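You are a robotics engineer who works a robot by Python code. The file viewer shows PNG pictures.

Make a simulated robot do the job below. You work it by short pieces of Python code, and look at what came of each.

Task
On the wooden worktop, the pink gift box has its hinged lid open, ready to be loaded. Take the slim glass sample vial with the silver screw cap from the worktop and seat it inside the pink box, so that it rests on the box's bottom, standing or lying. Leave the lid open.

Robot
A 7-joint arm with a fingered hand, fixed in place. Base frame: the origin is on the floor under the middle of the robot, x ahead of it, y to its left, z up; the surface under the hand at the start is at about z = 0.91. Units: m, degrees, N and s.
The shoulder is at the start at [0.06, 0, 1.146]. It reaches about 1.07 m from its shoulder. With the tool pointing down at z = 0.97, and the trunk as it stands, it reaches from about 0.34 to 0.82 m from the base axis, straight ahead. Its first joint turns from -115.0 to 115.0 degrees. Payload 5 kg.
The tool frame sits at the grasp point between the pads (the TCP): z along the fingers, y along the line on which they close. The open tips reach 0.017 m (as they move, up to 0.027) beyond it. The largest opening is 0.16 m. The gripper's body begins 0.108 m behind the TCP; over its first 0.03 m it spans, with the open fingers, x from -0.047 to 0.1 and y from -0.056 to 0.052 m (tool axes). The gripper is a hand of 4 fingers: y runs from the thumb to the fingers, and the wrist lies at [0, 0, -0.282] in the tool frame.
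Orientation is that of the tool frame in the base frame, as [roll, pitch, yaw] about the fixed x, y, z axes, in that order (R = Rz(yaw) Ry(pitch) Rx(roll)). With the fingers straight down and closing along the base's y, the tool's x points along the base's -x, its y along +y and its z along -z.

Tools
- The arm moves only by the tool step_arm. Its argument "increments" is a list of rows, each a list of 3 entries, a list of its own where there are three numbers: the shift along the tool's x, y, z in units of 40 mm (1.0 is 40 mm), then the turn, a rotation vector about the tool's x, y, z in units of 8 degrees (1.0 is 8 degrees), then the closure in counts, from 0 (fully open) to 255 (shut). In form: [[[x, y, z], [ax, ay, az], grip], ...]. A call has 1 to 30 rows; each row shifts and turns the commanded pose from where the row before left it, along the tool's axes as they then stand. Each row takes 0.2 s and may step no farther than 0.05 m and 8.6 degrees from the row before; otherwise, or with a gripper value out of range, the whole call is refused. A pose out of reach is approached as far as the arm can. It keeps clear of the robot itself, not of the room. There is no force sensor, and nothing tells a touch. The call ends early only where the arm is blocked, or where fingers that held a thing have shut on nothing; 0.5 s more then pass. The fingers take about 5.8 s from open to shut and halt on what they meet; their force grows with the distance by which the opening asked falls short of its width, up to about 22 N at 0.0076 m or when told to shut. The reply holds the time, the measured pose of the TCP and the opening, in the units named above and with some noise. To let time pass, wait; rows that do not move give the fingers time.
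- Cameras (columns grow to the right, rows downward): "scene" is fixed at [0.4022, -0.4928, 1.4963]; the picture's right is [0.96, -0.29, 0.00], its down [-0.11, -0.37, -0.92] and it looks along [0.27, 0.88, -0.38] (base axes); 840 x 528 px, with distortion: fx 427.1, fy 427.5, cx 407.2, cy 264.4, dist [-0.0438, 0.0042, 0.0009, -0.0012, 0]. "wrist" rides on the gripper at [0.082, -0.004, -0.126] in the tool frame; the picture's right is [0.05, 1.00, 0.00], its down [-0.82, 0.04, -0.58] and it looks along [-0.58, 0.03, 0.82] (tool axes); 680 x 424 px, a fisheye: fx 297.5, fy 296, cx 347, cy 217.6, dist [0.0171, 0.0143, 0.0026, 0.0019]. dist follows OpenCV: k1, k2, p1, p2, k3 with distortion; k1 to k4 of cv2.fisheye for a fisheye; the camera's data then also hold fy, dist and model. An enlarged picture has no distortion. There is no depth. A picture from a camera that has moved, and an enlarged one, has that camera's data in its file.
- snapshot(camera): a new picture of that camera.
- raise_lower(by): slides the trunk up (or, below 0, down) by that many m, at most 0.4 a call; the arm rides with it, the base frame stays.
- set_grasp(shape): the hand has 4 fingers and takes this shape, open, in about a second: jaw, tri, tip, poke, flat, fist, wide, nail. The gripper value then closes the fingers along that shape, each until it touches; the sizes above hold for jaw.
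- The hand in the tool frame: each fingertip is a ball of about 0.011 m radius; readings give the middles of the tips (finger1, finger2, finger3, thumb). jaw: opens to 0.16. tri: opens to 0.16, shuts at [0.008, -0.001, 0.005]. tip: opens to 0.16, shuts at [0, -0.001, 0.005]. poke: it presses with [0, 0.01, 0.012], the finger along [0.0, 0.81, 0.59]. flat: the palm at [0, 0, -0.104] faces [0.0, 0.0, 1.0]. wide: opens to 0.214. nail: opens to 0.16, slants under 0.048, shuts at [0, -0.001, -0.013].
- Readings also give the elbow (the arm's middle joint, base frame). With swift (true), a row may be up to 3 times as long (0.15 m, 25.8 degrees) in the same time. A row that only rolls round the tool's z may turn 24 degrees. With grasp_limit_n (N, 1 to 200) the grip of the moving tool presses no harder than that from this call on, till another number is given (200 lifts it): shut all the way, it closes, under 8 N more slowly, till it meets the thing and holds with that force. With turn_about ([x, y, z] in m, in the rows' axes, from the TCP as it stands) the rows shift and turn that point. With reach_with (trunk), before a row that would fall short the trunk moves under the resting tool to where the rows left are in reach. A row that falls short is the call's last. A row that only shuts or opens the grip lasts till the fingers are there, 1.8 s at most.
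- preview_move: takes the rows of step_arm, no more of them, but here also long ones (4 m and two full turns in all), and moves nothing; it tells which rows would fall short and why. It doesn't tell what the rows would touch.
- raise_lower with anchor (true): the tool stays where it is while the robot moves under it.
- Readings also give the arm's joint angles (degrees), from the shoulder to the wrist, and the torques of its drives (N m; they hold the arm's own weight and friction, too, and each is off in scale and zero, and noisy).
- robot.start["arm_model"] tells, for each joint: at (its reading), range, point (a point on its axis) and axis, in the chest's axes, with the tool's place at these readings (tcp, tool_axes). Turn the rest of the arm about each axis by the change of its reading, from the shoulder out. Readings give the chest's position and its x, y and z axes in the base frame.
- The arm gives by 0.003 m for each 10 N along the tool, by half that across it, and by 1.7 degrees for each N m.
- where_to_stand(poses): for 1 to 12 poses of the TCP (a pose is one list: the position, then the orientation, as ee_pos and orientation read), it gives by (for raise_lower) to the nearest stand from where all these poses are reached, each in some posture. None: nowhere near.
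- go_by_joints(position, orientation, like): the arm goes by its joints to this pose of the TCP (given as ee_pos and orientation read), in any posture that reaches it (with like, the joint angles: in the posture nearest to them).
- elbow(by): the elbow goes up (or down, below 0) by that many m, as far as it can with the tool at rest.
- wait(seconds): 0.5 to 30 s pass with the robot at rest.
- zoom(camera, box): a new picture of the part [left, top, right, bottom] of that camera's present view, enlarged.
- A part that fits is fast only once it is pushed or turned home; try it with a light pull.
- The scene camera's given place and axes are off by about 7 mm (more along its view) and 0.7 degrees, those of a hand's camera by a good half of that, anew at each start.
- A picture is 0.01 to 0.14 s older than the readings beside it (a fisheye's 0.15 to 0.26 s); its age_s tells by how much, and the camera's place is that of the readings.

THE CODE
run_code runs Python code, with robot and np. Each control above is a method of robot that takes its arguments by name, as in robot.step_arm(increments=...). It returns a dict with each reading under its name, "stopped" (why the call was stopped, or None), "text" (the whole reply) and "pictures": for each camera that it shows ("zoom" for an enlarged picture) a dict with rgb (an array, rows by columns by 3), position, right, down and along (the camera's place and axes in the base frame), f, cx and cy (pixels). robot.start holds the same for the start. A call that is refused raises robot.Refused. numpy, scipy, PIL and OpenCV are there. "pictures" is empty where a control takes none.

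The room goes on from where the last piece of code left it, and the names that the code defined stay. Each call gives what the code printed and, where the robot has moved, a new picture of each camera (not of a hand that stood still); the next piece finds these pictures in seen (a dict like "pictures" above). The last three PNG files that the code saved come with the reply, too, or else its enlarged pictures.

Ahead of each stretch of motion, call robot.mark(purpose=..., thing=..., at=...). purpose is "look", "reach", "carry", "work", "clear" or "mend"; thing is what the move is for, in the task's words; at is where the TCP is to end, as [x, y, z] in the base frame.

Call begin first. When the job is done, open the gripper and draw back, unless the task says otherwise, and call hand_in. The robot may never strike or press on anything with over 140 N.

Request:
begin()

```text
The code runs in /workdir/runs/start0.
time: 0.0
ee_pos: [0.5519, 0.09, 1.1854]
orientation: [-180.0, 0.0, -179.9]
width: 0.1596
shape: jaw
fingertips: [[0.0302, 0.0903, 0.0075], [0.0003, 0.0904, 0.0062], [-0.0301, 0.0903, 0.0068], [-0.0005, -0.0925, 0.0032]]
joint angles: [-5.5, 10.4, 5.6, 93.1, -28.1, 91.3, -105.9]
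joint torques: [1.48, -19.9, 0.99, -11.73, 0.07, 0.16, -0.15]
elbow: [0.1694, 0.0157, 1.5181]
trunk travel left (down, up): [-0.755, 0.235]
chest position: [0.0009, 0.0012, 1.1474]
chest axes: [[1.0, 0.0004, 0.0], [-0.0004, 1.0, -0.0001], [0.0, 0.0001, 1.0]]
at 0 s; pictures: scene, wrist
```

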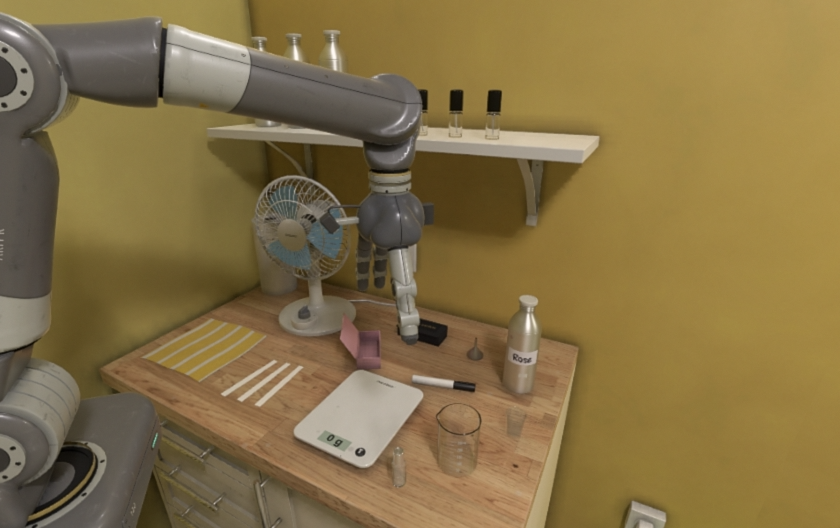

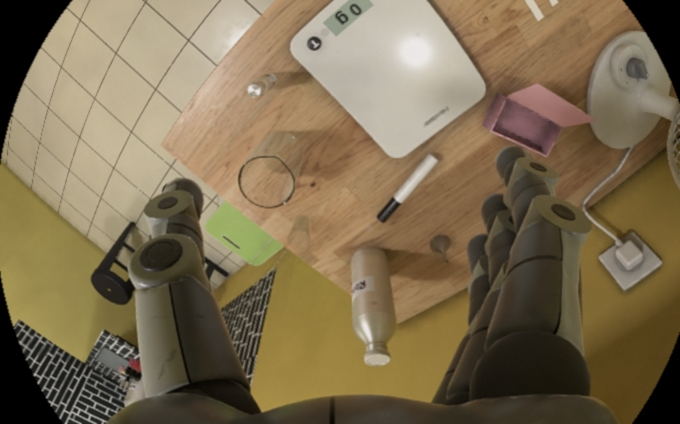

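```python
import json
print({k:v for k,v in robot.start.items() if k not in('pictures','text')})
for k,p in robot.start['pictures'].items():
    print(k,{a:b for a,b in p.items() if a!='rgb'})
z1=robot.zoom(camera='scene',box=[360,430,440,500])
z2=robot.zoom(camera='scene',box=[320,305,410,380])
z3=robot.zoom(camera='scene',box=[280,280,600,520])
for z in (z1,z2,z3):
    print({a:b for a,b in z['pictures']['zoom'].items() if a!='rgb'},z['pictures']['zoom']['rgb'].shape)
```

```text
{'stopped': None, 'time': 0.0, 'ee_pos': [0.5519, 0.09, 1.1854], 'orientation': [-180.0, 0.0, -179.9], 'width': 0.1596, 'shape': 'jaw', 'fingertips': [[0.0302, 0.0903, 0.0075], [0.0003, 0.0904, 0.0062], [-0.0301, 0.0903, 0.0068], [-0.0005, -0.0925, 0.0032]], 'joint angles': [-5.5, 10.4, 5.6, 93.1, -28.1, 91.3, -105.9], 'joint torques': [1.48, -19.9, 0.99, -11.73, 0.07, 0.16, -0.15], 'elbow': [0.1694, 0.0157, 1.5181], 'trunk travel left (down, up)': [-0.755, 0.235], 'chest position': [0.0009, 0.0012, 1.1474], 'chest axes': [[1.0, 0.0004, 0.0], [-0.0004, 1.0, -0.0001], [0.0, 0.0001, 1.0]], 'arm_model': {'at': [-5.45, 10.39, 5.59, 93.12, -28.14, 91.33, -105.94], 'range': [[-112.0, 112.0], [-18.0, 155.0], [-147.0, 147.0], [2.0, 147.0], [-164.0, 164.0], [-164.0, 164.0], [-172.0, 172.0]], 'point': [[0.06, -0.0001, -0.0999], [0.0599, -0.0001, 0.0001], [0.0808, 0.0019, 0.1142], [0.1676, 0.014, 0.3735], [0.2967, 0.0388, 0.3827], [0.5518, 0.0893, 0.3205], [0.5518, 0.0893, 0.2505]], 'axis': [[0.0, 0.0001, -1.0], [-0.095, 0.9955, 0.0001], [0.1795, 0.017, 0.9836], [-0.1899, 0.9817, 0.0176], [0.9541, 0.1887, -0.2326], [0.2376, 0.8328, -0.5], [0.0001, 0.0002, -1.0]], 'slides': [False, False, False, False, False, False, False], 'tcp': [0.5518, 0.0893, 0.0388], 'tool_axes': [[-1.0, -0.0003, -0.0001], [-0.0003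, 1.0, 0.0002], [0.0001, 0.0002, -1.0]]}}
scene {'position': array([ 0.4022, -0.4928,  1.4963]), 'right': array([ 0.9571, -0.2899,  0.    ]), 'down': array([-0.1114, -0.3678, -0.9232]), 'along': array([ 0.2676,  0.8836, -0.3843]), 'f': 427.1, 'cx': 407.2, 'cy': 264.4, 'fy': 427.5, 'dist': array([-0.0438,  0.0042,  0.0009, -0.0012,  0.    ]), 'model': 'radial', 'age_s': 0.035}
wrist {'position': array([0.469 , 0.0854, 1.3103]), 'right': array([-5.230e-02,  9.986e-01, -6.000e-04]), 'down': array([0.8149, 0.043 , 0.5781]), 'along': array([ 0.5774,  0.0298, -0.816 ]), 'f': 297.5, 'cx': 347.0, 'cy': 217.6, 'fy': 296.0, 'dist': array([0.0171, 0.0143, 0.0026, 0.0019]), 'model': 'fisheye', 'age_s': 0.208}
{'position': array([ 0.4022, -0.4928,  1.4963]), 'right': array([ 0.9571, -0.2899,  0.    ]), 'down': array([-0.1114, -0.3678, -0.9232]), 'along': array([ 0.2676,  0.8836, -0.3843]), 'f': 3122.4, 'cx': 472.1, 'cy': -1216.4, 'age_s': 0.035} (526, 840, 3)
{'position': array([ 0.4022, -0.4928,  1.4963]), 'right': array([ 0.9571, -0.2899,  0.    ]), 'down': array([-0.1114, -0.3678, -0.9232]), 'along': array([ 0.2676,  0.8836, -0.3843]), 'f': 2979.1, 'cx': 715.3, 'cy': -282.8, 'age_s': 0.035} (526, 840, 3)
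{'position': array([ 0.4022, -0.4928,  1.4963]), 'right': array([ 0.9571, -0.2899,  0.    ]), 'down': array([-0.1114, -0.3678, -0.9232]), 'along': array([ 0.2676,  0.8836, -0.3843]), 'f': 913.2, 'cx': 346.4, 'cy': -33.4, 'age_s': 0.035} (526, 840, 3)
at 0 s; pictures: 002_zoom.png, 003_zoom.png, 004_zoom.png
```

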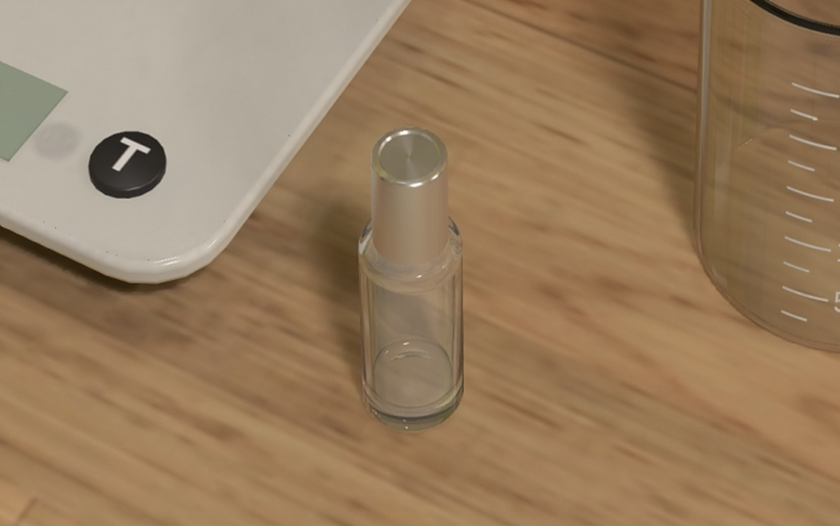

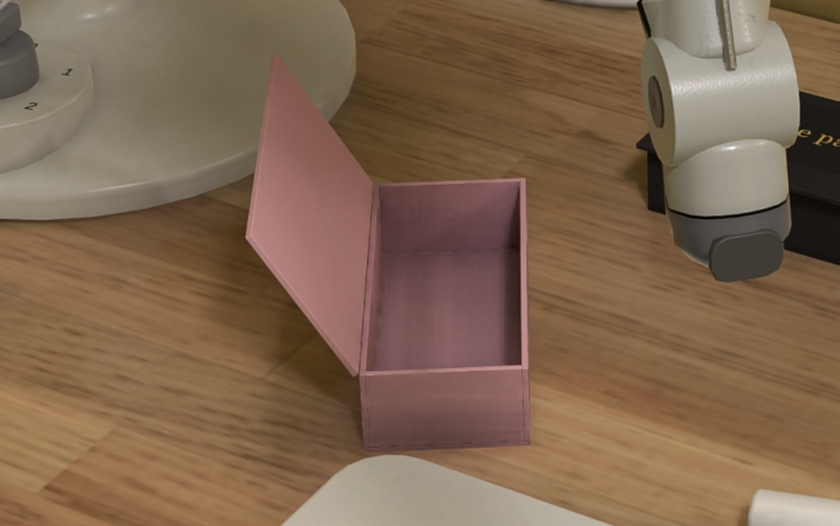

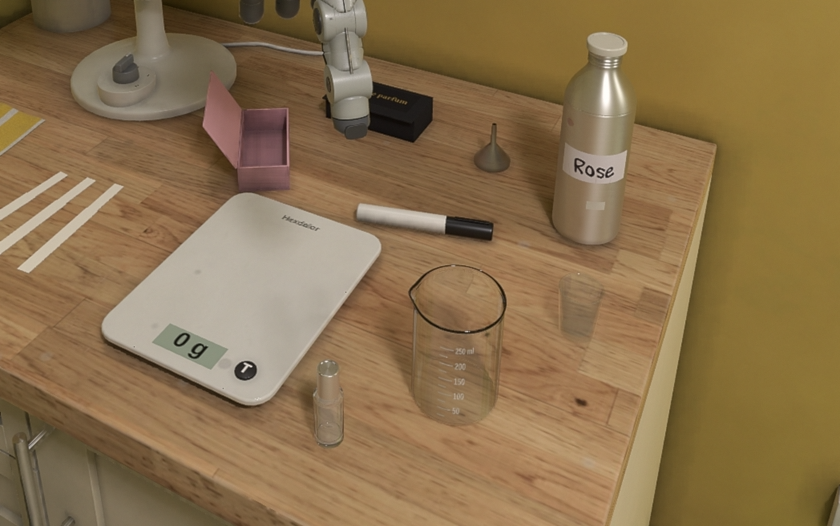

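```python
w1=robot.zoom(camera='wrist',box=[230,55,300,115])
w2=robot.zoom(camera='wrist',box=[470,70,600,170])
z4=robot.zoom(camera='scene',box=[200,10,620,230])
for z in (w1,w2):
    print({a:b for a,b in z['pictures']['zoom'].items() if a!='rgb'},z['pictures']['zoom']['rgb'].shape)
```

```text
{'position': array([0.469 , 0.0854, 1.3103]), 'right': array([-5.230e-02,  9.986e-01, -6.000e-04]), 'down': array([0.8149, 0.043 , 0.5781]), 'along': array([ 0.5774,  0.0298, -0.816 ]), 'f': 2313.1, 'cx': 1063.3, 'cy': 1502.4, 'age_s': 0.208} (680, 680, 3)
{'position': array([0.469 , 0.0854, 1.3103]), 'right': array([-5.230e-02,  9.986e-01, -6.000e-04]), 'down': array([0.8149, 0.043 , 0.5781]), 'along': array([ 0.5774,  0.0298, -0.816 ]), 'f': 870.3, 'cx': -383.9, 'cy': 726.3, 'age_s': 0.208} (680, 680, 3)
at 0 s; pictures: 005_zoom.png, 006_zoom.png, 007_zoom.png
```

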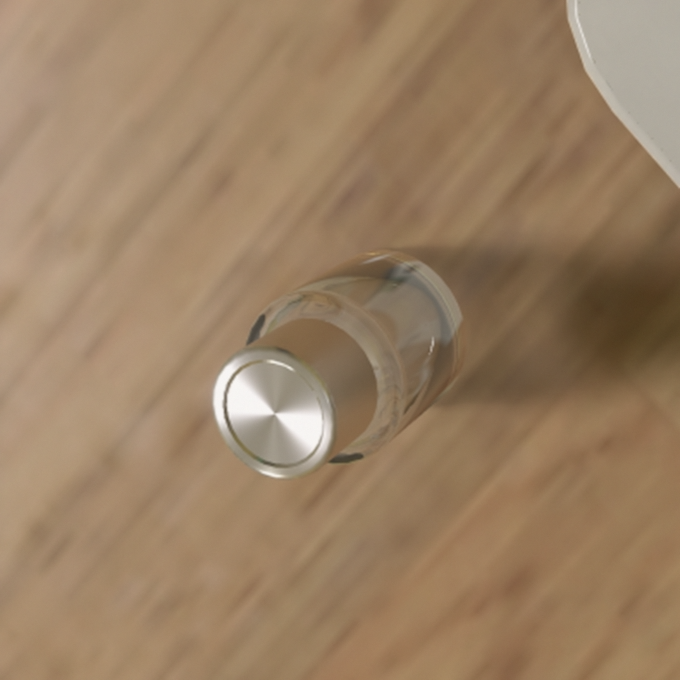

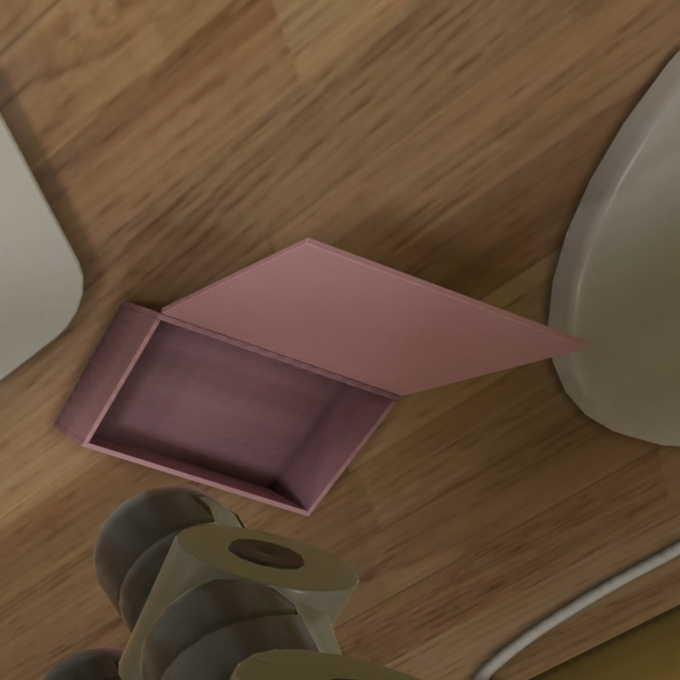

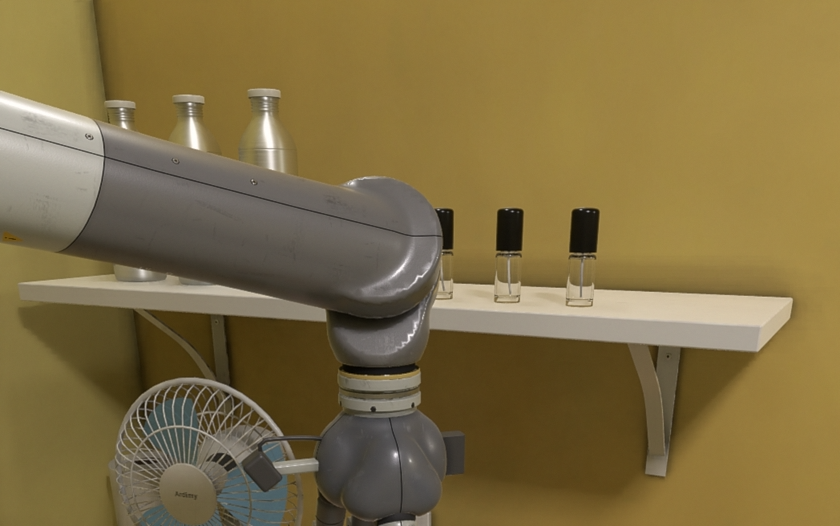

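```python
import cv2
def P(z): return z['pictures']['zoom']
def ray(p,u,v):
    if 'model' in p and p.get('model')=='fisheye':
        K=np.array([[p['f'],0,p['cx']],[0,p['fy'],p['cy']],[0,0,1.]])
        x,y=cv2.fisheye.undistortPoints(np.array([[[u,v]]],float),K,np.array(p['dist']))[0,0]
    elif 'model' in p:
        K=np.array([[p['f'],0,p['cx']],[0,p['fy'],p['cy']],[0,0,1.]])
        x,y=cv2.undistortPoints(np.array([[[u,v]]],float),K,np.array(p['dist']))[0,0]
    else:
        x=(u-p['cx'])/p['f'];y=(v-p['cy'])/p['f']
    d=x*np.array(p['right'])+y*np.array(p['down'])+np.array(p['along'])
    return np.array(p['position']),d/np.linalg.norm(d)
def tri(*rs):
    A=np.zeros((3,3));b=np.zeros(3)
    for o,d in rs:
        M=np.eye(3)-np.outer(d,d);A+=M;b+=M@o
    X=np.linalg.solve(A,b)
    return X,[np.linalg.norm(np.cross(X-o,d)) for o,d in rs]
def onz(r,z):
    o,d=r;return o+d*(z-o[2])/d[2]
np.set_printoptions(precision=4,suppress=True)
pairs={'cap':((z1,409,155),(w1,274,412)),
'vbase':((z1,413,390),(w1,392,326)),
'rim near hinge':((z2,361,372),(w2,159,314)),
'rim near free':((z2,528,367),(w2,82,446)),
'rim far free':((z2,525,179),(w2,310,515)),
'rim far hinge':((z2,376,184),(w2,400,397)),
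'lid near':((z2,247,236),(w2,308,238)),
'lid far':((z2,275,57),(w2,590,344)),
'bot near hinge':((z2,364,450),(w2,126,301)),
'bot near free':((z2,531,444),(w2,54,427)),
}
T={}
for k,(a,b) in pairs.items():
    X,e=tri(ray(P(a[0]),*a[1:]),ray(P(b[0]),*b[1:]));T[k]=X
    print(k,X,np.array(e))
S=robot.start['pictures']
for k,a,b in [('beaker rim',(459,419),(267,181)),('bottle top',(528,300),(377,358)),('scale T',(360,453),(314,43)),('pen blk',(475,387),(380,219)),('pen wh',(412,378),(435,157))]:
    print(k,*tri(ray(S['scene'],*a),ray(S['wrist'],*b)))
```

```text
cap [ 0.5331 -0.0155  0.9785] [0.0002 0.0002]
vbase [ 0.5331 -0.016   0.9109] [0. 0.]
rim near hinge [0.5238 0.3    0.9402] [0.0009 0.0009]
rim near free [0.5761 0.2897 0.9384] [0.0006 0.0006]
rim far free [0.6023 0.4049 0.9358] [0.001 0.001]
rim far hinge [0.55   0.414  0.9378] [0.0012 0.0012]
lid near [0.4919 0.3089 0.9913] [0.0009 0.0009]
lid far [0.5186 0.4243 0.9887] [0.0012 0.0012]
bot near hinge [0.524  0.3025 0.9086] [0.0006 0.0006]
bot near free [0.5767 0.2904 0.9081] [0.0004 0.0004]
beaker rim [ 0.6385 -0.002   1.0016] [np.float64(4.318304540701641e-05), np.float64(4.318304540658957e-05)]
bottle top [0.8418 0.1459 1.1141] [np.float64(0.0002896520020281189), np.float64(0.0002896520020280746)]
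scale T [0.4822 0.0459 0.9273] [np.float64(9.260224589863032e-06), np.float64(9.260224589884418e-06)]
pen blk [0.7446 0.153  0.9219] [np.float64(0.0005941627885411711), np.float64(0.0005941627885413943)]
pen wh [0.6295 0.2216 0.9208] [np.float64(7.464087128195818e-05), np.float64(7.464087128190596e-05)]
at 0 s; pictures: none, as the robot has not moved
```

```python
for k,uv,z in [('back right',(578,347),.909),('back left',(258,287),.909),('front left',(101,369),.909),('fan stem foot',(316,305),.93),('fan base front',(318,335),.915),('fan base right',(356,313),.915),('fan base left',(278,318),.915)]:
    print(k,onz(ray(S['scene'],*uv),z))
z5=robot.zoom(camera='scene',box=[230,165,400,345])
w3=robot.zoom(camera='wrist',box=[570,20,680,200])
for z in (z5,w3):
    print({a:b for a,b in z['pictures']['zoom'].items() if a!='rgb'},z['pictures']['zoom']['rgb'].shape)
```

```text
back right [1.0606 0.2305 0.909 ]
back left [0.3019 0.8165 0.909 ]
front left [-0.0386  0.4663  0.909 ]
fan stem foot [0.465  0.5996 0.93  ]
fan base front [0.4551 0.4634 0.915 ]
fan base right [0.5687 0.5485 0.915 ]
fan base left [0.3593 0.5821 0.915 ]
{'position': array([ 0.4022, -0.4928,  1.4963]), 'right': array([ 0.9571, -0.2899,  0.    ]), 'down': array([-0.1114, -0.3678, -0.9232]), 'along': array([ 0.2676,  0.8836, -0.3843]), 'f': 1238.3, 'cx': 689.4, 'cy': 290.7, 'age_s': 0.035} (526, 840, 3)
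{'position': array([0.469 , 0.0854, 1.3103]), 'right': array([-0.0523,  0.9986, -0.0006]), 'down': array([0.8149, 0.043 , 0.5781]), 'along': array([ 0.5774,  0.0298, -0.816 ]), 'f': 328.2, 'cx': -23.9, 'cy': 703.6, 'age_s': 0.208} (680, 680, 3)
at 0 s; pictures: 008_zoom.png, 009_zoom.png
```

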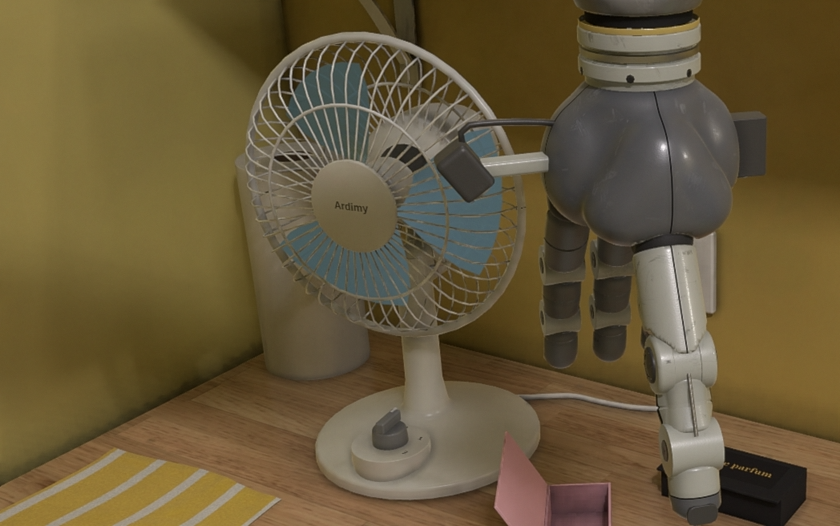

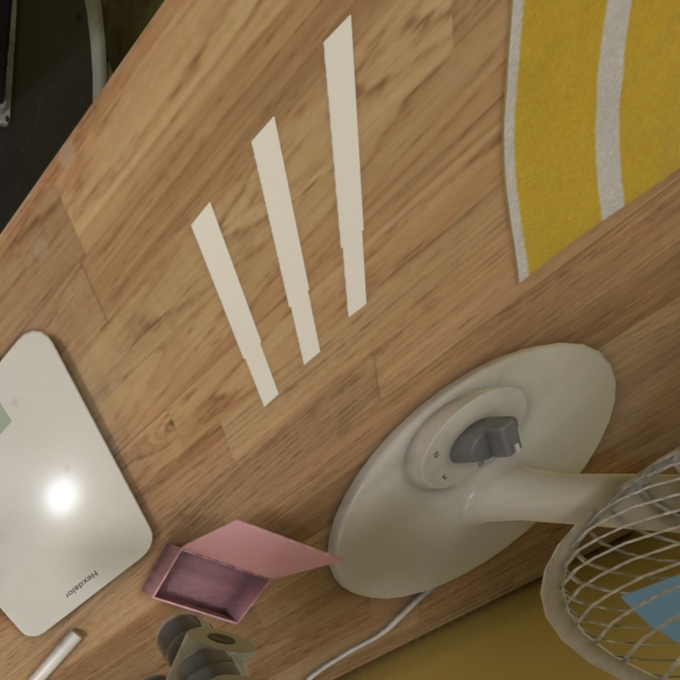

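```python
from scipy.optimize import least_squares
from PIL import Image, ImageDraw
def proj(p,X):
    X=np.atleast_2d(X)-np.array(p['position'])
    c=np.stack([X@np.array(p['right']),X@np.array(p['down']),X@np.array(p['along'])],1)
    if p.get('model')=='fisheye':
        K=np.array([[p['f'],0,p['cx']],[0,p['fy'],p['cy']],[0,0,1.]])
        return cv2.fisheye.projectPoints(c[None].astype(float),np.zeros(3),np.zeros(3),K,np.array(p['dist']))[0][0]
    if p.get('model'):
        K=np.array([[p['f'],0,p['cx']],[0,p['fy'],p['cy']],[0,0,1.]])
        return cv2.projectPoints(c.astype(float),np.zeros(3),np.zeros(3),K,np.array(p['dist']))[0][:,0]
    return np.stack([p['cx']+p['f']*c[:,0]/c[:,2],p['cy']+p['f']*c[:,1]/c[:,2]],1)
sp=np.array([(350,35),(400,44),(450,73),(489,115),(514,170),(522,220),(513,268),(488,305),(450,330),(300,49),(266,86)])
wp=np.array([(548,590),(560,555),(556,630),(585,668)])
def ring(q):
    c=q[:3];n=np.array([np.cos(q[3])*np.cos(q[4]),np.sin(q[3])*np.cos(q[4]),np.sin(q[4])])
    a=np.cross([0,0,1],n);a/=np.linalg.norm(a);b=np.cross(n,a)
    t=np.linspace(0,2*np.pi,1500)
    return c+q[5]*(np.outer(np.cos(t),a)+np.outer(np.sin(t),b))
def res(q):
    R=ring(q);out=[]
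    for p,pts in((P(z5),sp),(P(w3),wp)):
        ok=(R-p['position'])@p['along']>0.02
        uv=proj(p,R[ok])
        out+=[np.min(np.linalg.norm(uv-x,axis=1)) for x in pts]
    return out
for el in (0,0.2,-0.2):
    r=least_squares(res,[.43,.54,1.15,np.radians(-128),el,.125],diff_step=1e-3,x_scale=[.01,.01,.01,.1,.1,.01])
    R=ring(r.x);print(r.x,np.degrees(r.x[3:5]),r.cost,R[np.argmin(np.linalg.norm(R[:,:2]-[.563,.352],axis=1))])
fanq=r.x
# shelf: wall plane
a=np.array([1.0606,.2305]);b=np.array([.3019,.8165]);d=(b-a)/np.linalg.norm(b-a);n=np.array([-d[1],d[0]]);print(d,n)
def onwall(r,off):
    o,dd=r;t=(off-(o[:2]-a)@n)/(dd[:2]@n);return o+t*dd
X=onwall(ray(P(z4),792,298),-0.01);print(X)
print(onz(ray(P(z4),758,326),X[2]),onz(ray(P(z4),20,284),X[2]))
print('box from wall',(np.array([.563,.352])-a)@n, 'shelf front',(onz(ray(P(z4),758,326),X[2])[:2]-a)@n)
```

```text
[ 0.4441  0.5465  1.1696 -2.2071 -0.0525  0.1328] [-126.4592   -3.01  ] 36.95444316039364 [0.5506 0.4674 1.1774]
[ 0.4437  0.5425  1.171  -2.1992 -0.0488  0.1322] [-126.0042   -2.797 ] 36.44107511632048 [0.5503 0.4646 1.1782]
[ 0.4432  0.5375  1.1724 -2.1887 -0.0465  0.1312] [-125.4047   -2.6641] 37.36004593675557 [0.5499 0.4614 1.179 ]
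[-0.7914  0.6113] [-0.6113 -0.7914]
[1.043  0.2568 1.4067]
[0.866  0.0828 1.4067] [0.2496 0.6714 1.4067]
box from wall 0.2080115396405476 shelf front 0.2358419321953286
at 0 s; pictures: none, as the robot has not moved
```

```python
robot.mark(purpose='reach',thing='slim glass sample vial',at=[0.533,-0.016,0.972])
r=robot.set_grasp(shape='tip');print(r['text'])
z6=robot.zoom(camera='scene',box=[300,160,480,360])
```

```text
time: 0.9
ee_pos: [0.5519, 0.0898, 1.1854]
orientation: [-180.0, 0.0, -179.9]
width: 0.1596
shape: tip
fingertips: [[0.03, 0.1168, -0.0088], [0.0003, 0.0904, 0.0062], [-0.0299, 0.1173, -0.0089], [0.0, -0.0934, 0.0043]]
joint angles: [-5.4, 10.4, 5.6, 93.1, -28.1, 91.3, -105.9]
joint torques: [2.12, -19.69, 1.52, -11.21, 0.08, 0.1, -0.06]
elbow: [0.1694, 0.0157, 1.5181]
trunk travel left (down, up): [-0.755, 0.235]
chest position: [0.0009, 0.0012, 1.1474]
chest axes: [[1.0, -0.0001, -0.0001], [0.0001, 1.0, -0.0001], [0.0001, 0.0001, 1.0]]
at 1 s; pictures: scene, wrist, 011_zoom.png
```

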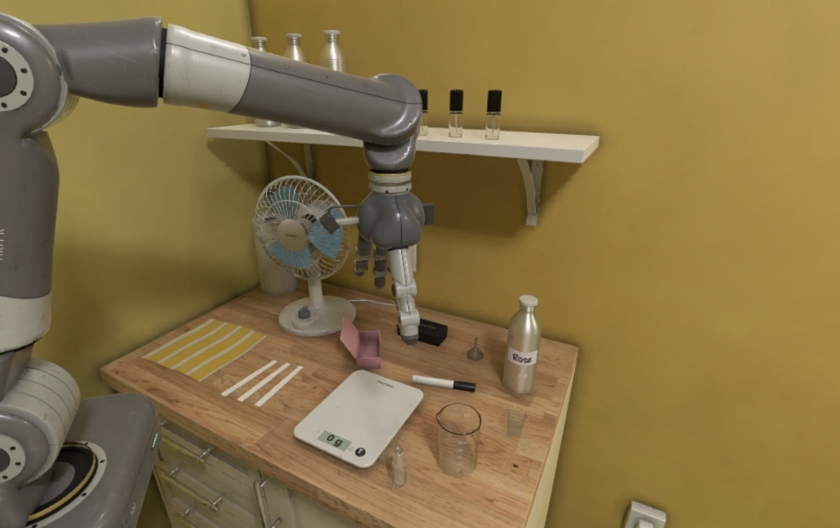

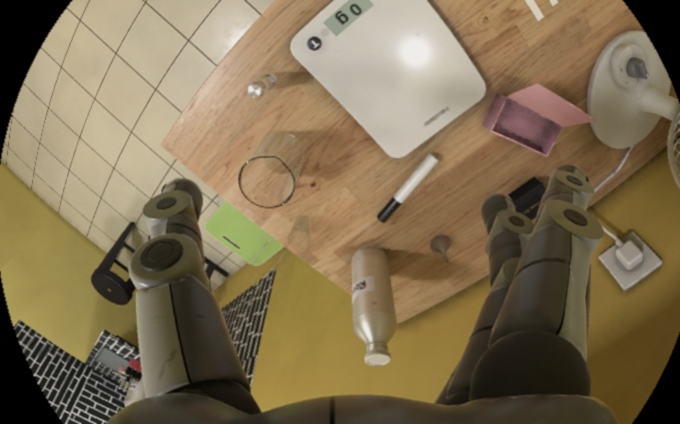

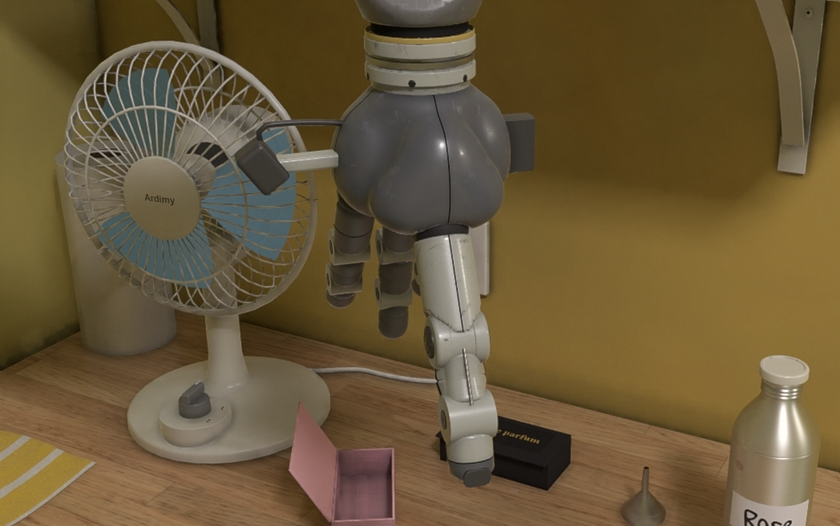

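```python
from scipy.spatial.transform import Rotation as Rot, Slerp
from scipy.interpolate import CubicSpline
def Rof(o): return Rot.from_euler('xyz',o,degrees=True)
def down(yaw): return Rof([180,0,180+yaw])
def rows_from(r,poses,grips):
    p=np.array(r['ee_pos']);R=Rof(r['orientation']);rows=[]
    for (q,Q),g in zip(poses,grips):
        rows.append([(R.inv().apply(q-p)/0.04).tolist(),(np.degrees((R.inv()*Q).as_rotvec())/8).tolist(),int(g)])
        p,R=np.array(q),Q
    return rows
def ease(n): 
    t=np.arange(1,n+1)/n;return 0.5-0.5*np.cos(np.pi*t)
def bez(ctrl,s):
    c=np.array(ctrl,float)
    while len(c)>1:c=(1-s)*c[:-1]+s*c[1:]
    return c[0]
def path(r,ctrl,Q,n):
    sl=Slerp([0,1],Rot.concatenate([Rof(r['orientation']),Q]))
    return [(bez([r['ee_pos']]+list(ctrl),s),sl(min(s,1))) for s in ease(n)]
poses=path(r,[[0.533,-0.015,1.10],[0.533,-0.015,1.025]],down(0),15)
rows=rows_from(r,poses,[178]*15)
print(robot.preview_move(increments=rows)['text'])
print(robot.where_to_stand(poses=[[.533,-.015,.972,180,0,180],[.56,.335,.974,180,0,160],[.56,.335,1.025,180,0,160]])['text'])
r=robot.step_arm(increments=rows);print(r['text'])
```

```text
every row is in reach
fingertips at the last pose, as now bent (base frame): [[0.503, 0.103, 1.033], [0.533, 0.075, 1.017], [0.563, 0.102, 1.033], [0.533, -0.108, 1.02]]
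by: 0.0
time: 4.3
ee_pos: [0.5333, -0.0156, 1.0247]
orientation: [-180.0, 0.0, -179.9]
width: 0.048
shape: tip
fingertips: [[0.0297, 0.1242, -0.0141], [0.0001, 0.0337, 0.006], [-0.0304, 0.1239, -0.0141], [0.0004, -0.0377, 0.0035]]
joint angles: [3.0, 14.5, 1.3, 112.3, -17.2, 62.2, -108.4]
joint torques: [1.5, -19.92, 0.95, -9.59, 0.07, 0.05, -0.08]
elbow: [0.1943, -0.006, 1.5105]
joints allow a turn about the tool's z of: [360.0, -70.0]
trunk travel left (down, up): [-0.755, 0.235]
chest position: [0.0008, 0.0011, 1.1474]
chest axes: [[1.0, 0.0, 0.0], [0.0, 1.0, 0.0], [0.0, 0.0, 1.0]]
at 4 s; pictures: scene, wrist
```

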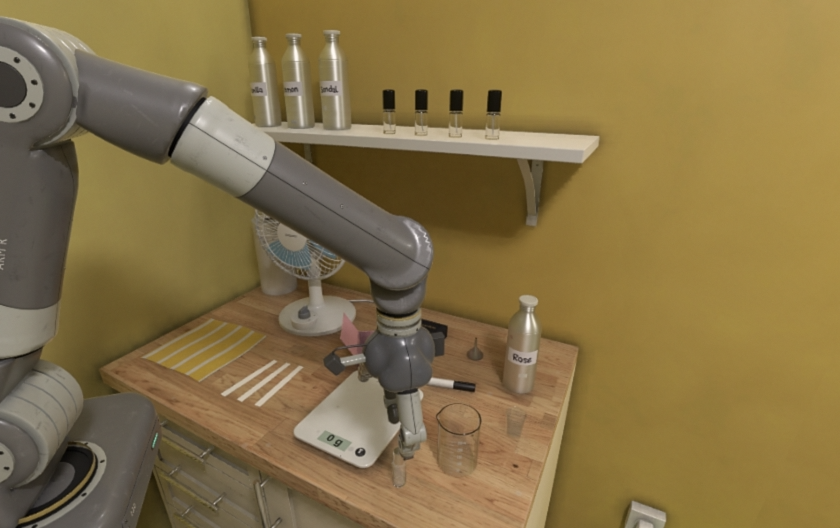

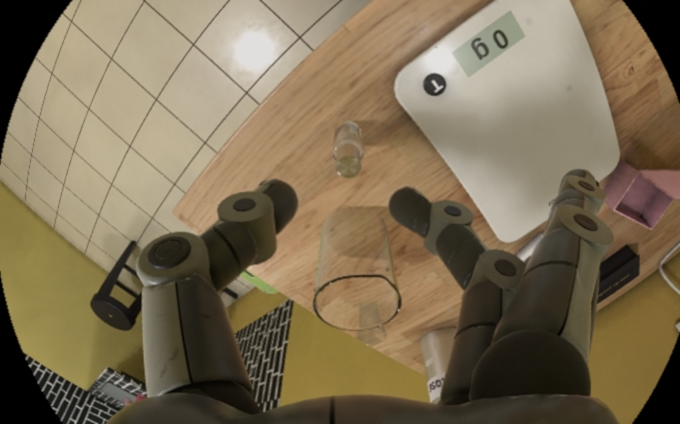

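```python
w4=robot.zoom(camera='wrist',box=[250,95,440,255])
z7=robot.zoom(camera='scene',box=[350,390,460,495])
def tips(r): return np.array(r['ee_pos'])+Rof(r['orientation']).apply(r['fingertips'])
def overlay(z,pts,rad,name):
    p=P(z);im=Image.fromarray(p['rgb']);d=ImageDraw.Draw(im)
    for X,ra in zip(pts,rad):
        v=X-p['position'];v/=np.linalg.norm(v);a=np.cross(v,[0.3,0.2,1]);a/=np.linalg.norm(a);b=np.cross(v,a)
        t=np.linspace(0,2*np.pi,60)
        for u,w in proj(p,X+ra*(np.outer(np.cos(t),a)+np.outer(np.sin(t),b))): d.ellipse([u-.7,w-.7,u+.7,w+.7],fill='red')
        u,w=proj(p,X)[0];d.ellipse([u-1.5,w-1.5,u+1.5,w+1.5],fill='lime');print(name,X,u,w)
    im.save(name)
tp=tips(r)
overlay(w4,[tp[1],tp[3],T['cap'],T['vbase']],[.011,.011,0.0001,.0001],'a.png')
overlay(z7,[tp[1],tp[3],T['cap'],T['vbase']],[.011,.011,0.0001,.0001],'b.png')
```

```text
a.png [0.5331 0.0181 1.0187] 561.9694822804709 454.5928193509949
a.png [ 0.533  -0.0533  1.0212] 110.484240800414 442.84000936242046
a.png [ 0.5331 -0.0155  0.9785] 351.1295977295052 334.2167877258587
a.png [ 0.5331 -0.016   0.9109] 347.92511570164993 214.75095235425078
b.png [0.5331 0.0181 1.0187] 358.7884892359714 127.88409274395474
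b.png [ 0.533  -0.0533  1.0212] 422.11833292432306 289.32632973586624
b.png [ 0.5331 -0.0155  0.9785] 388.2763629734156 301.86363143032054
b.png [ 0.5331 -0.016   0.9109] 390.22978499420225 459.49076625962493
at 4 s; pictures: a.png, b.png
```

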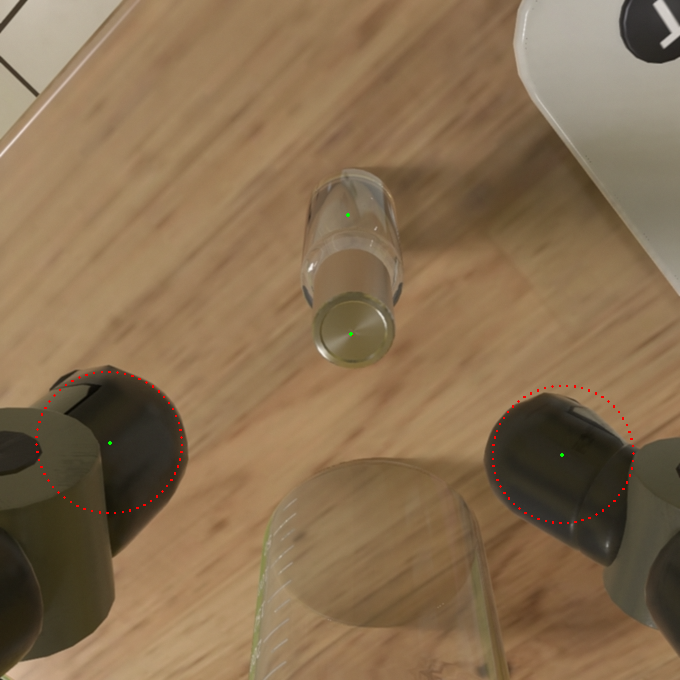

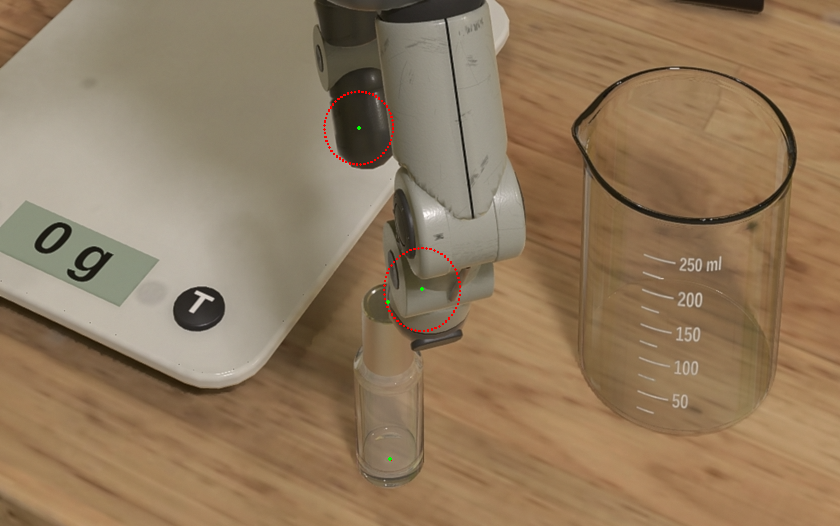

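```python
Qg=Rot.from_euler('x',3,degrees=True)*down(0)
mid=np.array([0.0002,-0.0015,0.005])
cap=np.array([0.5325,-0.0150,0.967])
pg=cap-Qg.apply(mid);print(pg)
robot.mark(purpose='reach',thing='slim glass sample vial',at=pg.tolist())
poses=path(r,[pg+[0,0,0.02],pg],Qg,7)
r=robot.step_arm(increments=rows_from(r,poses,[185,190,195,200,205,208,208]));print(r['text'])
w5=robot.zoom(camera='wrist',box=[280,140,410,260])
z8=robot.zoom(camera='scene',box=[355,415,445,500])
tp=tips(r)
overlay(w5,[tp[1],tp[3],np.array([*cap[:2],.9785]),np.array([*cap[:2],.910])],[.011,.011,0.0001,.0001],'a.png')
overlay(z8,[tp[1],tp[3],np.array([*cap[:2],.9785]),np.array([*cap[:2],.910])],[.011,.011,0.0001,.0001],'b.png')
```

```text
[ 0.5327 -0.0138  0.9721]
time: 6.1
ee_pos: [0.5331, -0.0141, 0.972]
orientation: [177.0, 0.3, 180.0]
width: 0.0292
shape: tip
fingertips: [[0.0301, 0.1246, -0.0151], [0.0005, 0.0252, 0.0055], [-0.0293, 0.1238, -0.0147], [0.0, -0.0274, 0.0041]]
joint angles: [5.5, 19.0, 2.3, 115.3, -10.9, 53.3, -109.7]
joint torques: [1.39, -21.17, 0.95, -8.51, 0.2, 0.09, -0.05]
elbow: [0.2229, -0.0149, 1.498]
joints allow a turn about the tool's z of: [360.0, -100.0]
trunk travel left (down, up): [-0.755, 0.235]
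chest position: [0.001, 0.0013, 1.1474]
chest axes: [[1.0, 0.0, -0.0001], [0.0, 1.0, -0.0002], [0.0001, 0.0002, 1.0]]
a.png [0.5326 0.0114 0.9678] 603.34581009771 362.46120194427584
a.png [ 0.5331 -0.0412  0.9665] 90.74791068000337 351.06445598709143
a.png [ 0.5325 -0.015   0.9785] 354.5015039337782 417.1615972281078
a.png [ 0.5325 -0.015   0.91  ] 327.5293741646947 123.18660940865323
b.png [0.5326 0.0114 0.9678] 382.3167315036219 173.62794867385594
b.png [ 0.5331 -0.0412  0.9665] 440.1054291708134 334.5895819632582
b.png [ 0.5325 -0.015   0.9785] 408.4972400280529 218.39963142654221
b.png [ 0.5325 -0.015   0.91  ] 410.58828828221493 413.5400171564453
at 6 s; pictures: scene, wrist, a.png, b.png
```

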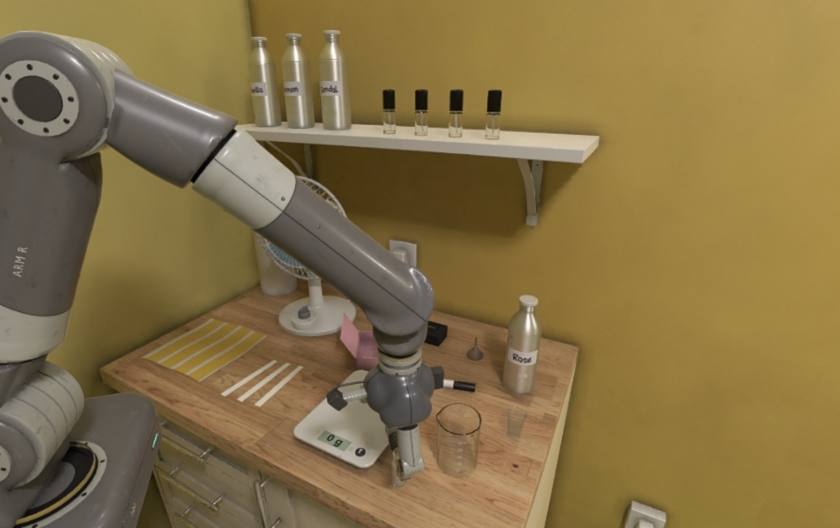

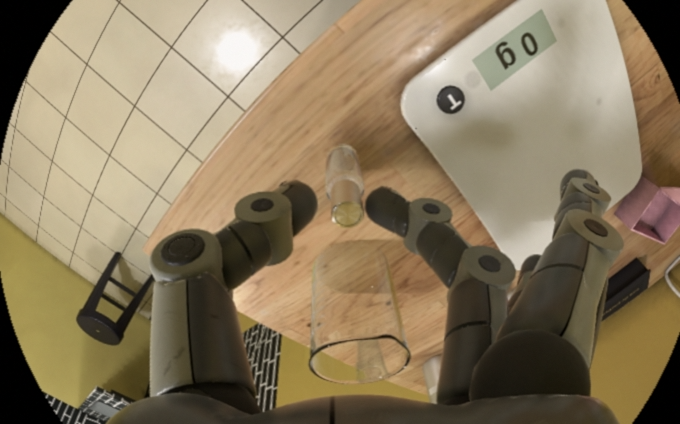

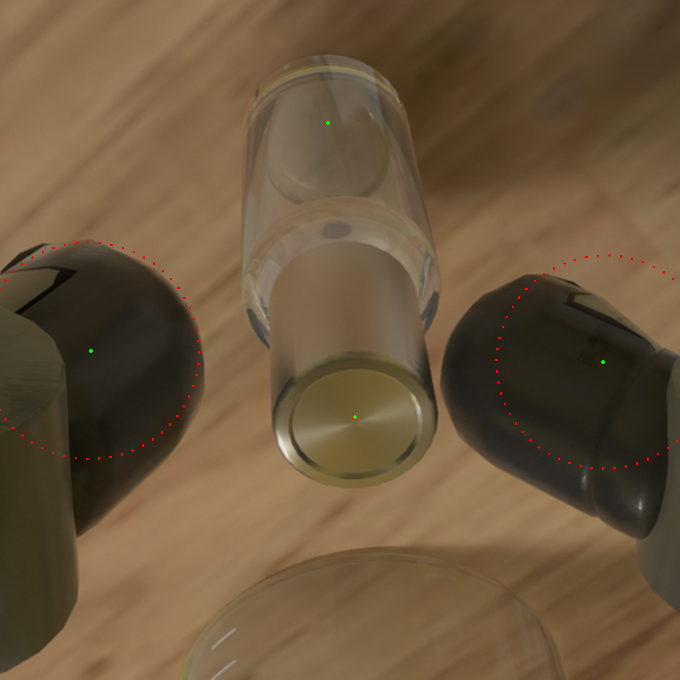

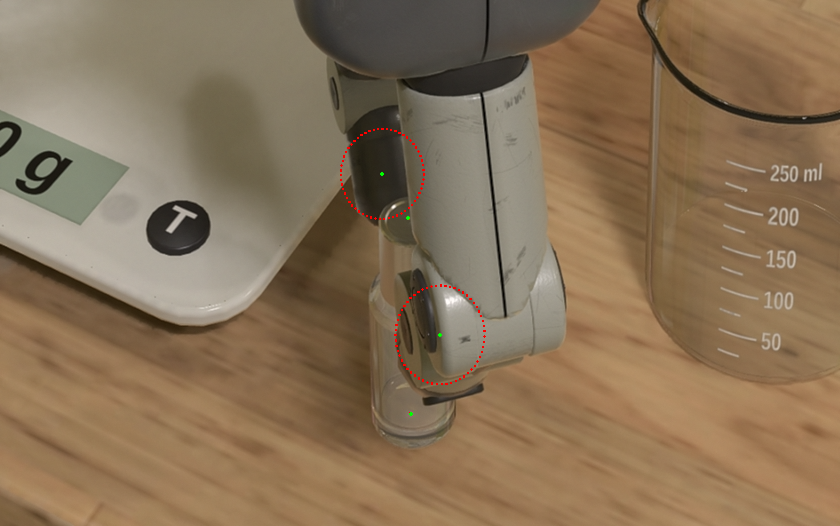

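```python
r=robot.step_arm(increments=[[[0,0,0],[0,0,0],255]],grasp_limit_n=7);print(r['text'])
w5=robot.zoom(camera='wrist',box=[280,140,410,260])
z8=robot.zoom(camera='scene',box=[355,415,445,500])
tp=tips(r)
overlay(w5,[tp[1],tp[3],np.array([*cap[:2],.9785]),np.array([*cap[:2],.910])],[.011,.011,0.0001,.0001],'a.png')
overlay(z8,[tp[1],tp[3],np.array([*cap[:2],.9785]),np.array([*cap[:2],.910])],[.011,.011,0.0001,.0001],'b.png')
```

```text
time: 7.6
ee_pos: [0.533, -0.0141, 0.972]
orientation: [177.0, 0.3, 180.0]
width: 0.0138
shape: tip
fingertips: [[0.03, 0.1129, -0.0052], [-0.0002, 0.0163, 0.0064], [-0.0299, 0.1128, -0.0048], [-0.0003, -0.0196, 0.0033]]
joint angles: [5.5, 19.0, 2.2, 115.3, -10.9, 53.3, -109.7]
joint torques: [1.73, -20.86, 1.21, -9.28, 0.17, 0.09, -0.13]
elbow: [0.2229, -0.0149, 1.498]
joints allow a turn about the tool's z of: [360.0, -100.0]
trunk travel left (down, up): [-0.755, 0.235]
chest position: [0.0009, 0.0012, 1.1474]
chest axes: [[1.0, 0.0, -0.0001], [0.0, 1.0, 0.0], [0.0001, 0.0, 1.0]]
a.png [0.5332 0.0025 0.9665] 515.8881267993623 359.0637715413758
a.png [ 0.5333 -0.0335  0.9677] 166.64795659232843 360.487737966245
a.png [ 0.5325 -0.015   0.9785] 354.2753241206076 417.3628050085045
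a.png [ 0.5325 -0.015   0.91  ] 327.3713740730759 123.17759512491409
b.png [0.5332 0.0025 0.9665] 393.4445094093127 201.97448333082446
b.png [ 0.5333 -0.0335  0.9677] 432.08958357699186 306.19680513301785
b.png [ 0.5325 -0.015   0.9785] 408.4972400280529 218.39963142654221
b.png [ 0.5325 -0.015   0.91  ] 410.58828828221493 413.5400171564453
at 8 s; pictures: scene, wrist, a.png, b.png
```

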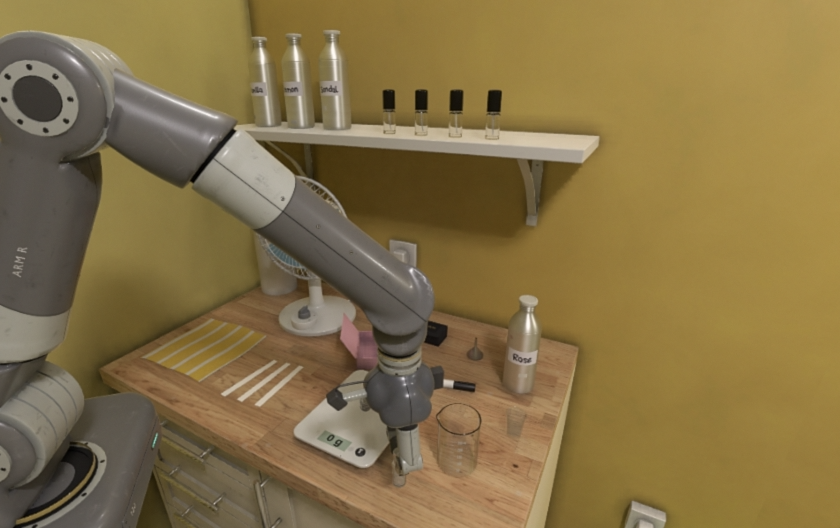

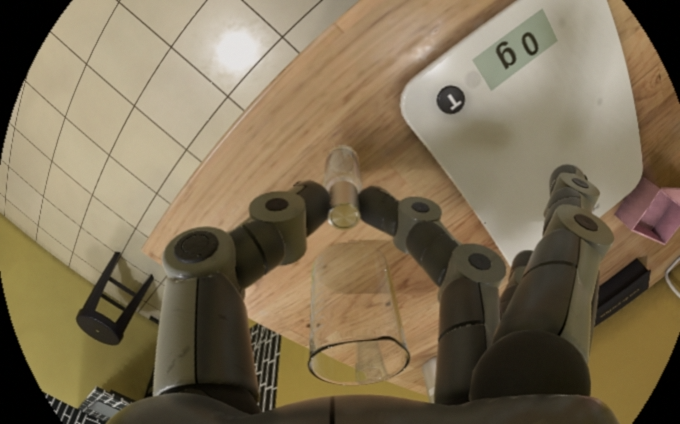

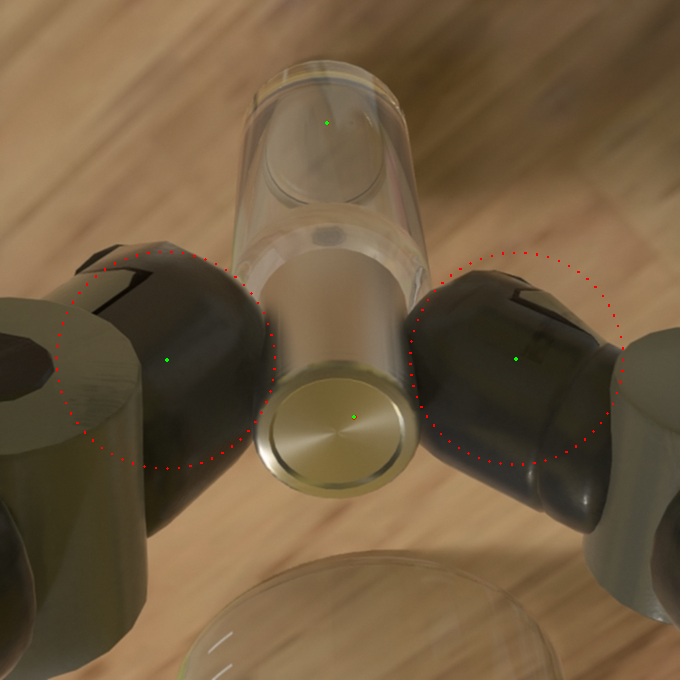

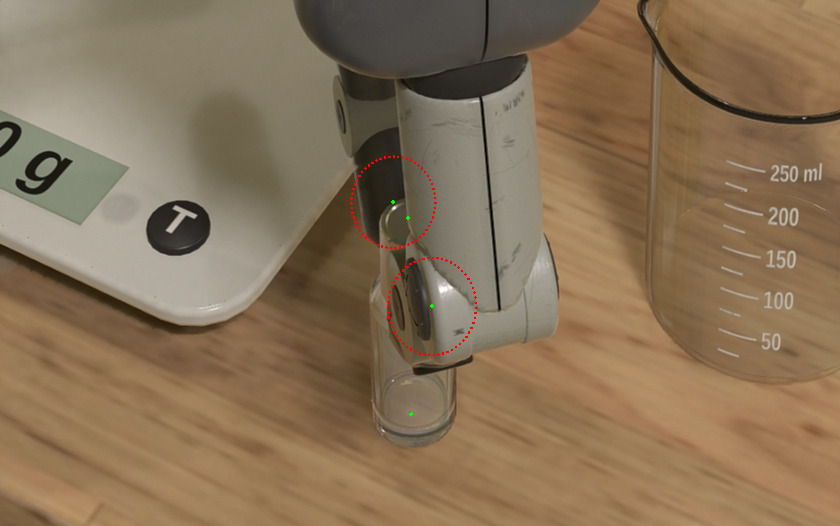

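```python
ax=(T['rim far free']+T['rim far hinge']-T['rim near free']-T['rim near hinge']);ax[2]=0;ax/=np.linalg.norm(ax)
bc=(T['rim far free']+T['rim far hinge']+T['rim near free']+T['rim near hinge'])/4
tgt=bc-0.015*ax;print(bc,ax,tgt)
r_grasp=r
robot.mark(purpose='carry',thing='slim glass sample vial',at=[float(tgt[0]),float(tgt[1]),0.974])
p0=np.array(r['ee_pos'])
poses=path(r,[p0+[0,0,0.035],p0+[0,0.012,0.052]],Qg,6)
r=robot.step_arm(increments=rows_from(r,poses,[255]*6));print(r['text'])
w5=robot.zoom(camera='wrist',box=[280,140,410,260])
z8=robot.zoom(camera='scene',box=[350,395,445,485])
```

```text
[0.563  0.3522 0.938 ] [0.2233 0.9748 0.    ] [0.5597 0.3375 0.938 ]
time: 9.2
ee_pos: [0.5324, -0.0018, 1.0232]
orientation: [176.7, -0.3, 179.9]
width: 0.0138
shape: tip
fingertips: [[0.0297, 0.0945, 0.0042], [-0.0002, 0.0163, 0.0064], [-0.03, 0.0951, 0.0039], [-0.0003, -0.0196, 0.0033]]
joint angles: [4.6, 14.7, 2.8, 112.3, -13.8, 62.4, -110.5]
joint torques: [0.32, -20.04, 0.91, -9.57, -0.08, 0.28, -0.11]
elbow: [0.1952, -0.0089, 1.5079]
joints allow a turn about the tool's z of: [360.0, -70.0]
trunk travel left (down, up): [-0.755, 0.235]
chest position: [0.0009, 0.0012, 1.1474]
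chest axes: [[1.0, 0.0, -0.0001], [0.0, 1.0, -0.0001], [0.0001, 0.0001, 1.0]]
at 9 s; pictures: scene, wrist, 028_zoom.png, 029_zoom.png
```

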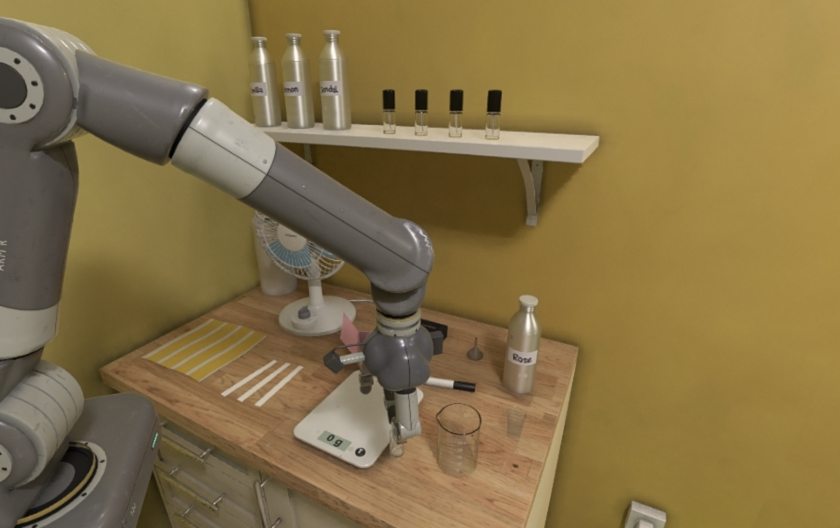

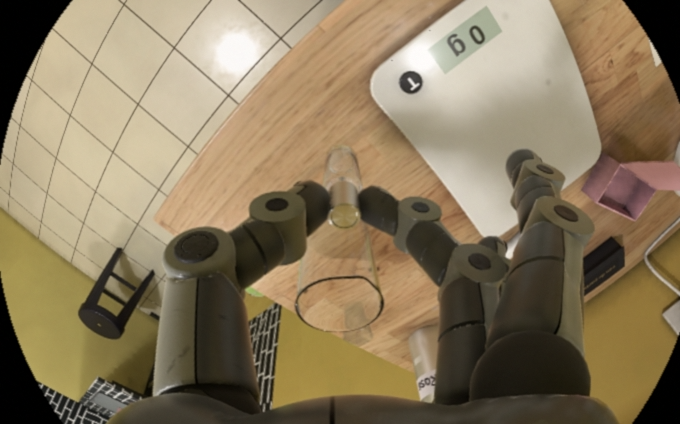

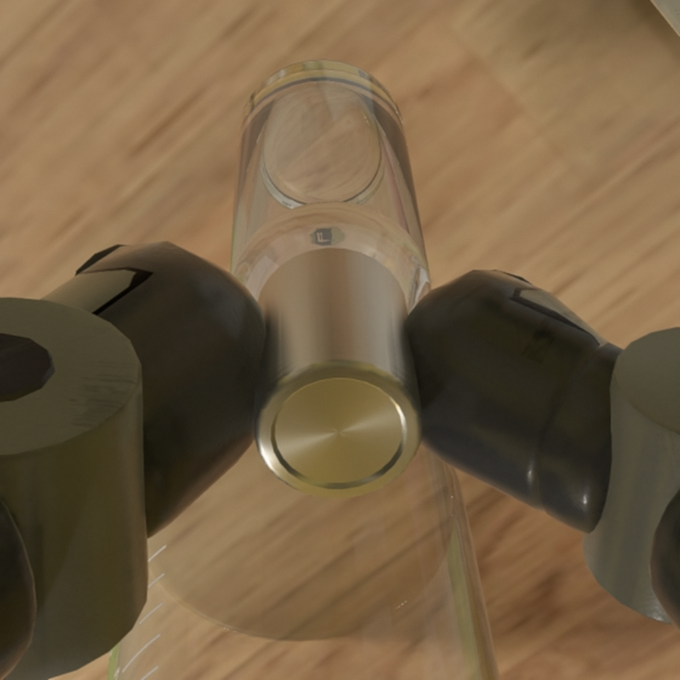

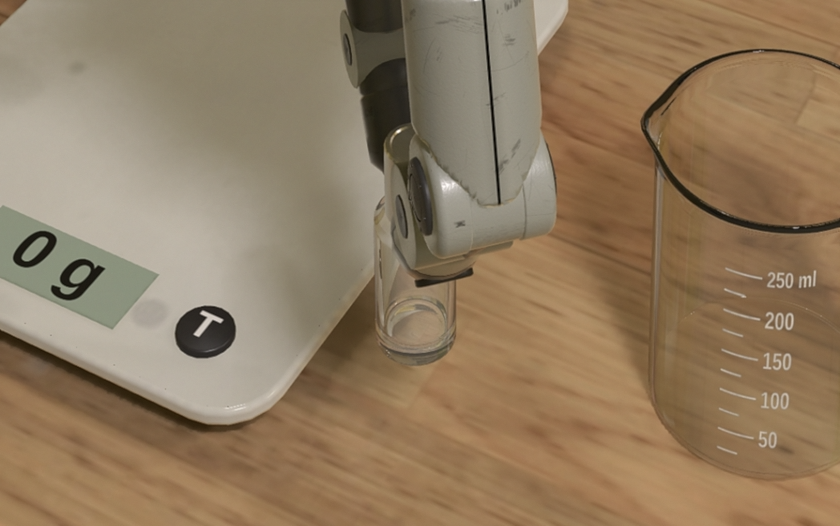

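```python
s=robot.snapshot(camera='wrist');print(s['text']);print(s.keys())
print(robot.preview_move(increments=[[[0,0,0],[0,0,0],255]])['text'])
Image.fromarray(s['pictures']['wrist']['rgb']).save('a.png')
```

```text
taken
dict_keys(['stopped', 'text', 'taken', 'pictures'])
every row is in reach
fingertips at the last pose, as now bent (base frame): [[0.503, 0.094, 1.025], [0.533, 0.015, 1.018], [0.563, 0.093, 1.024], [0.532, -0.02, 1.018]]
at 9 s; pictures: scene, wrist, a.png
```

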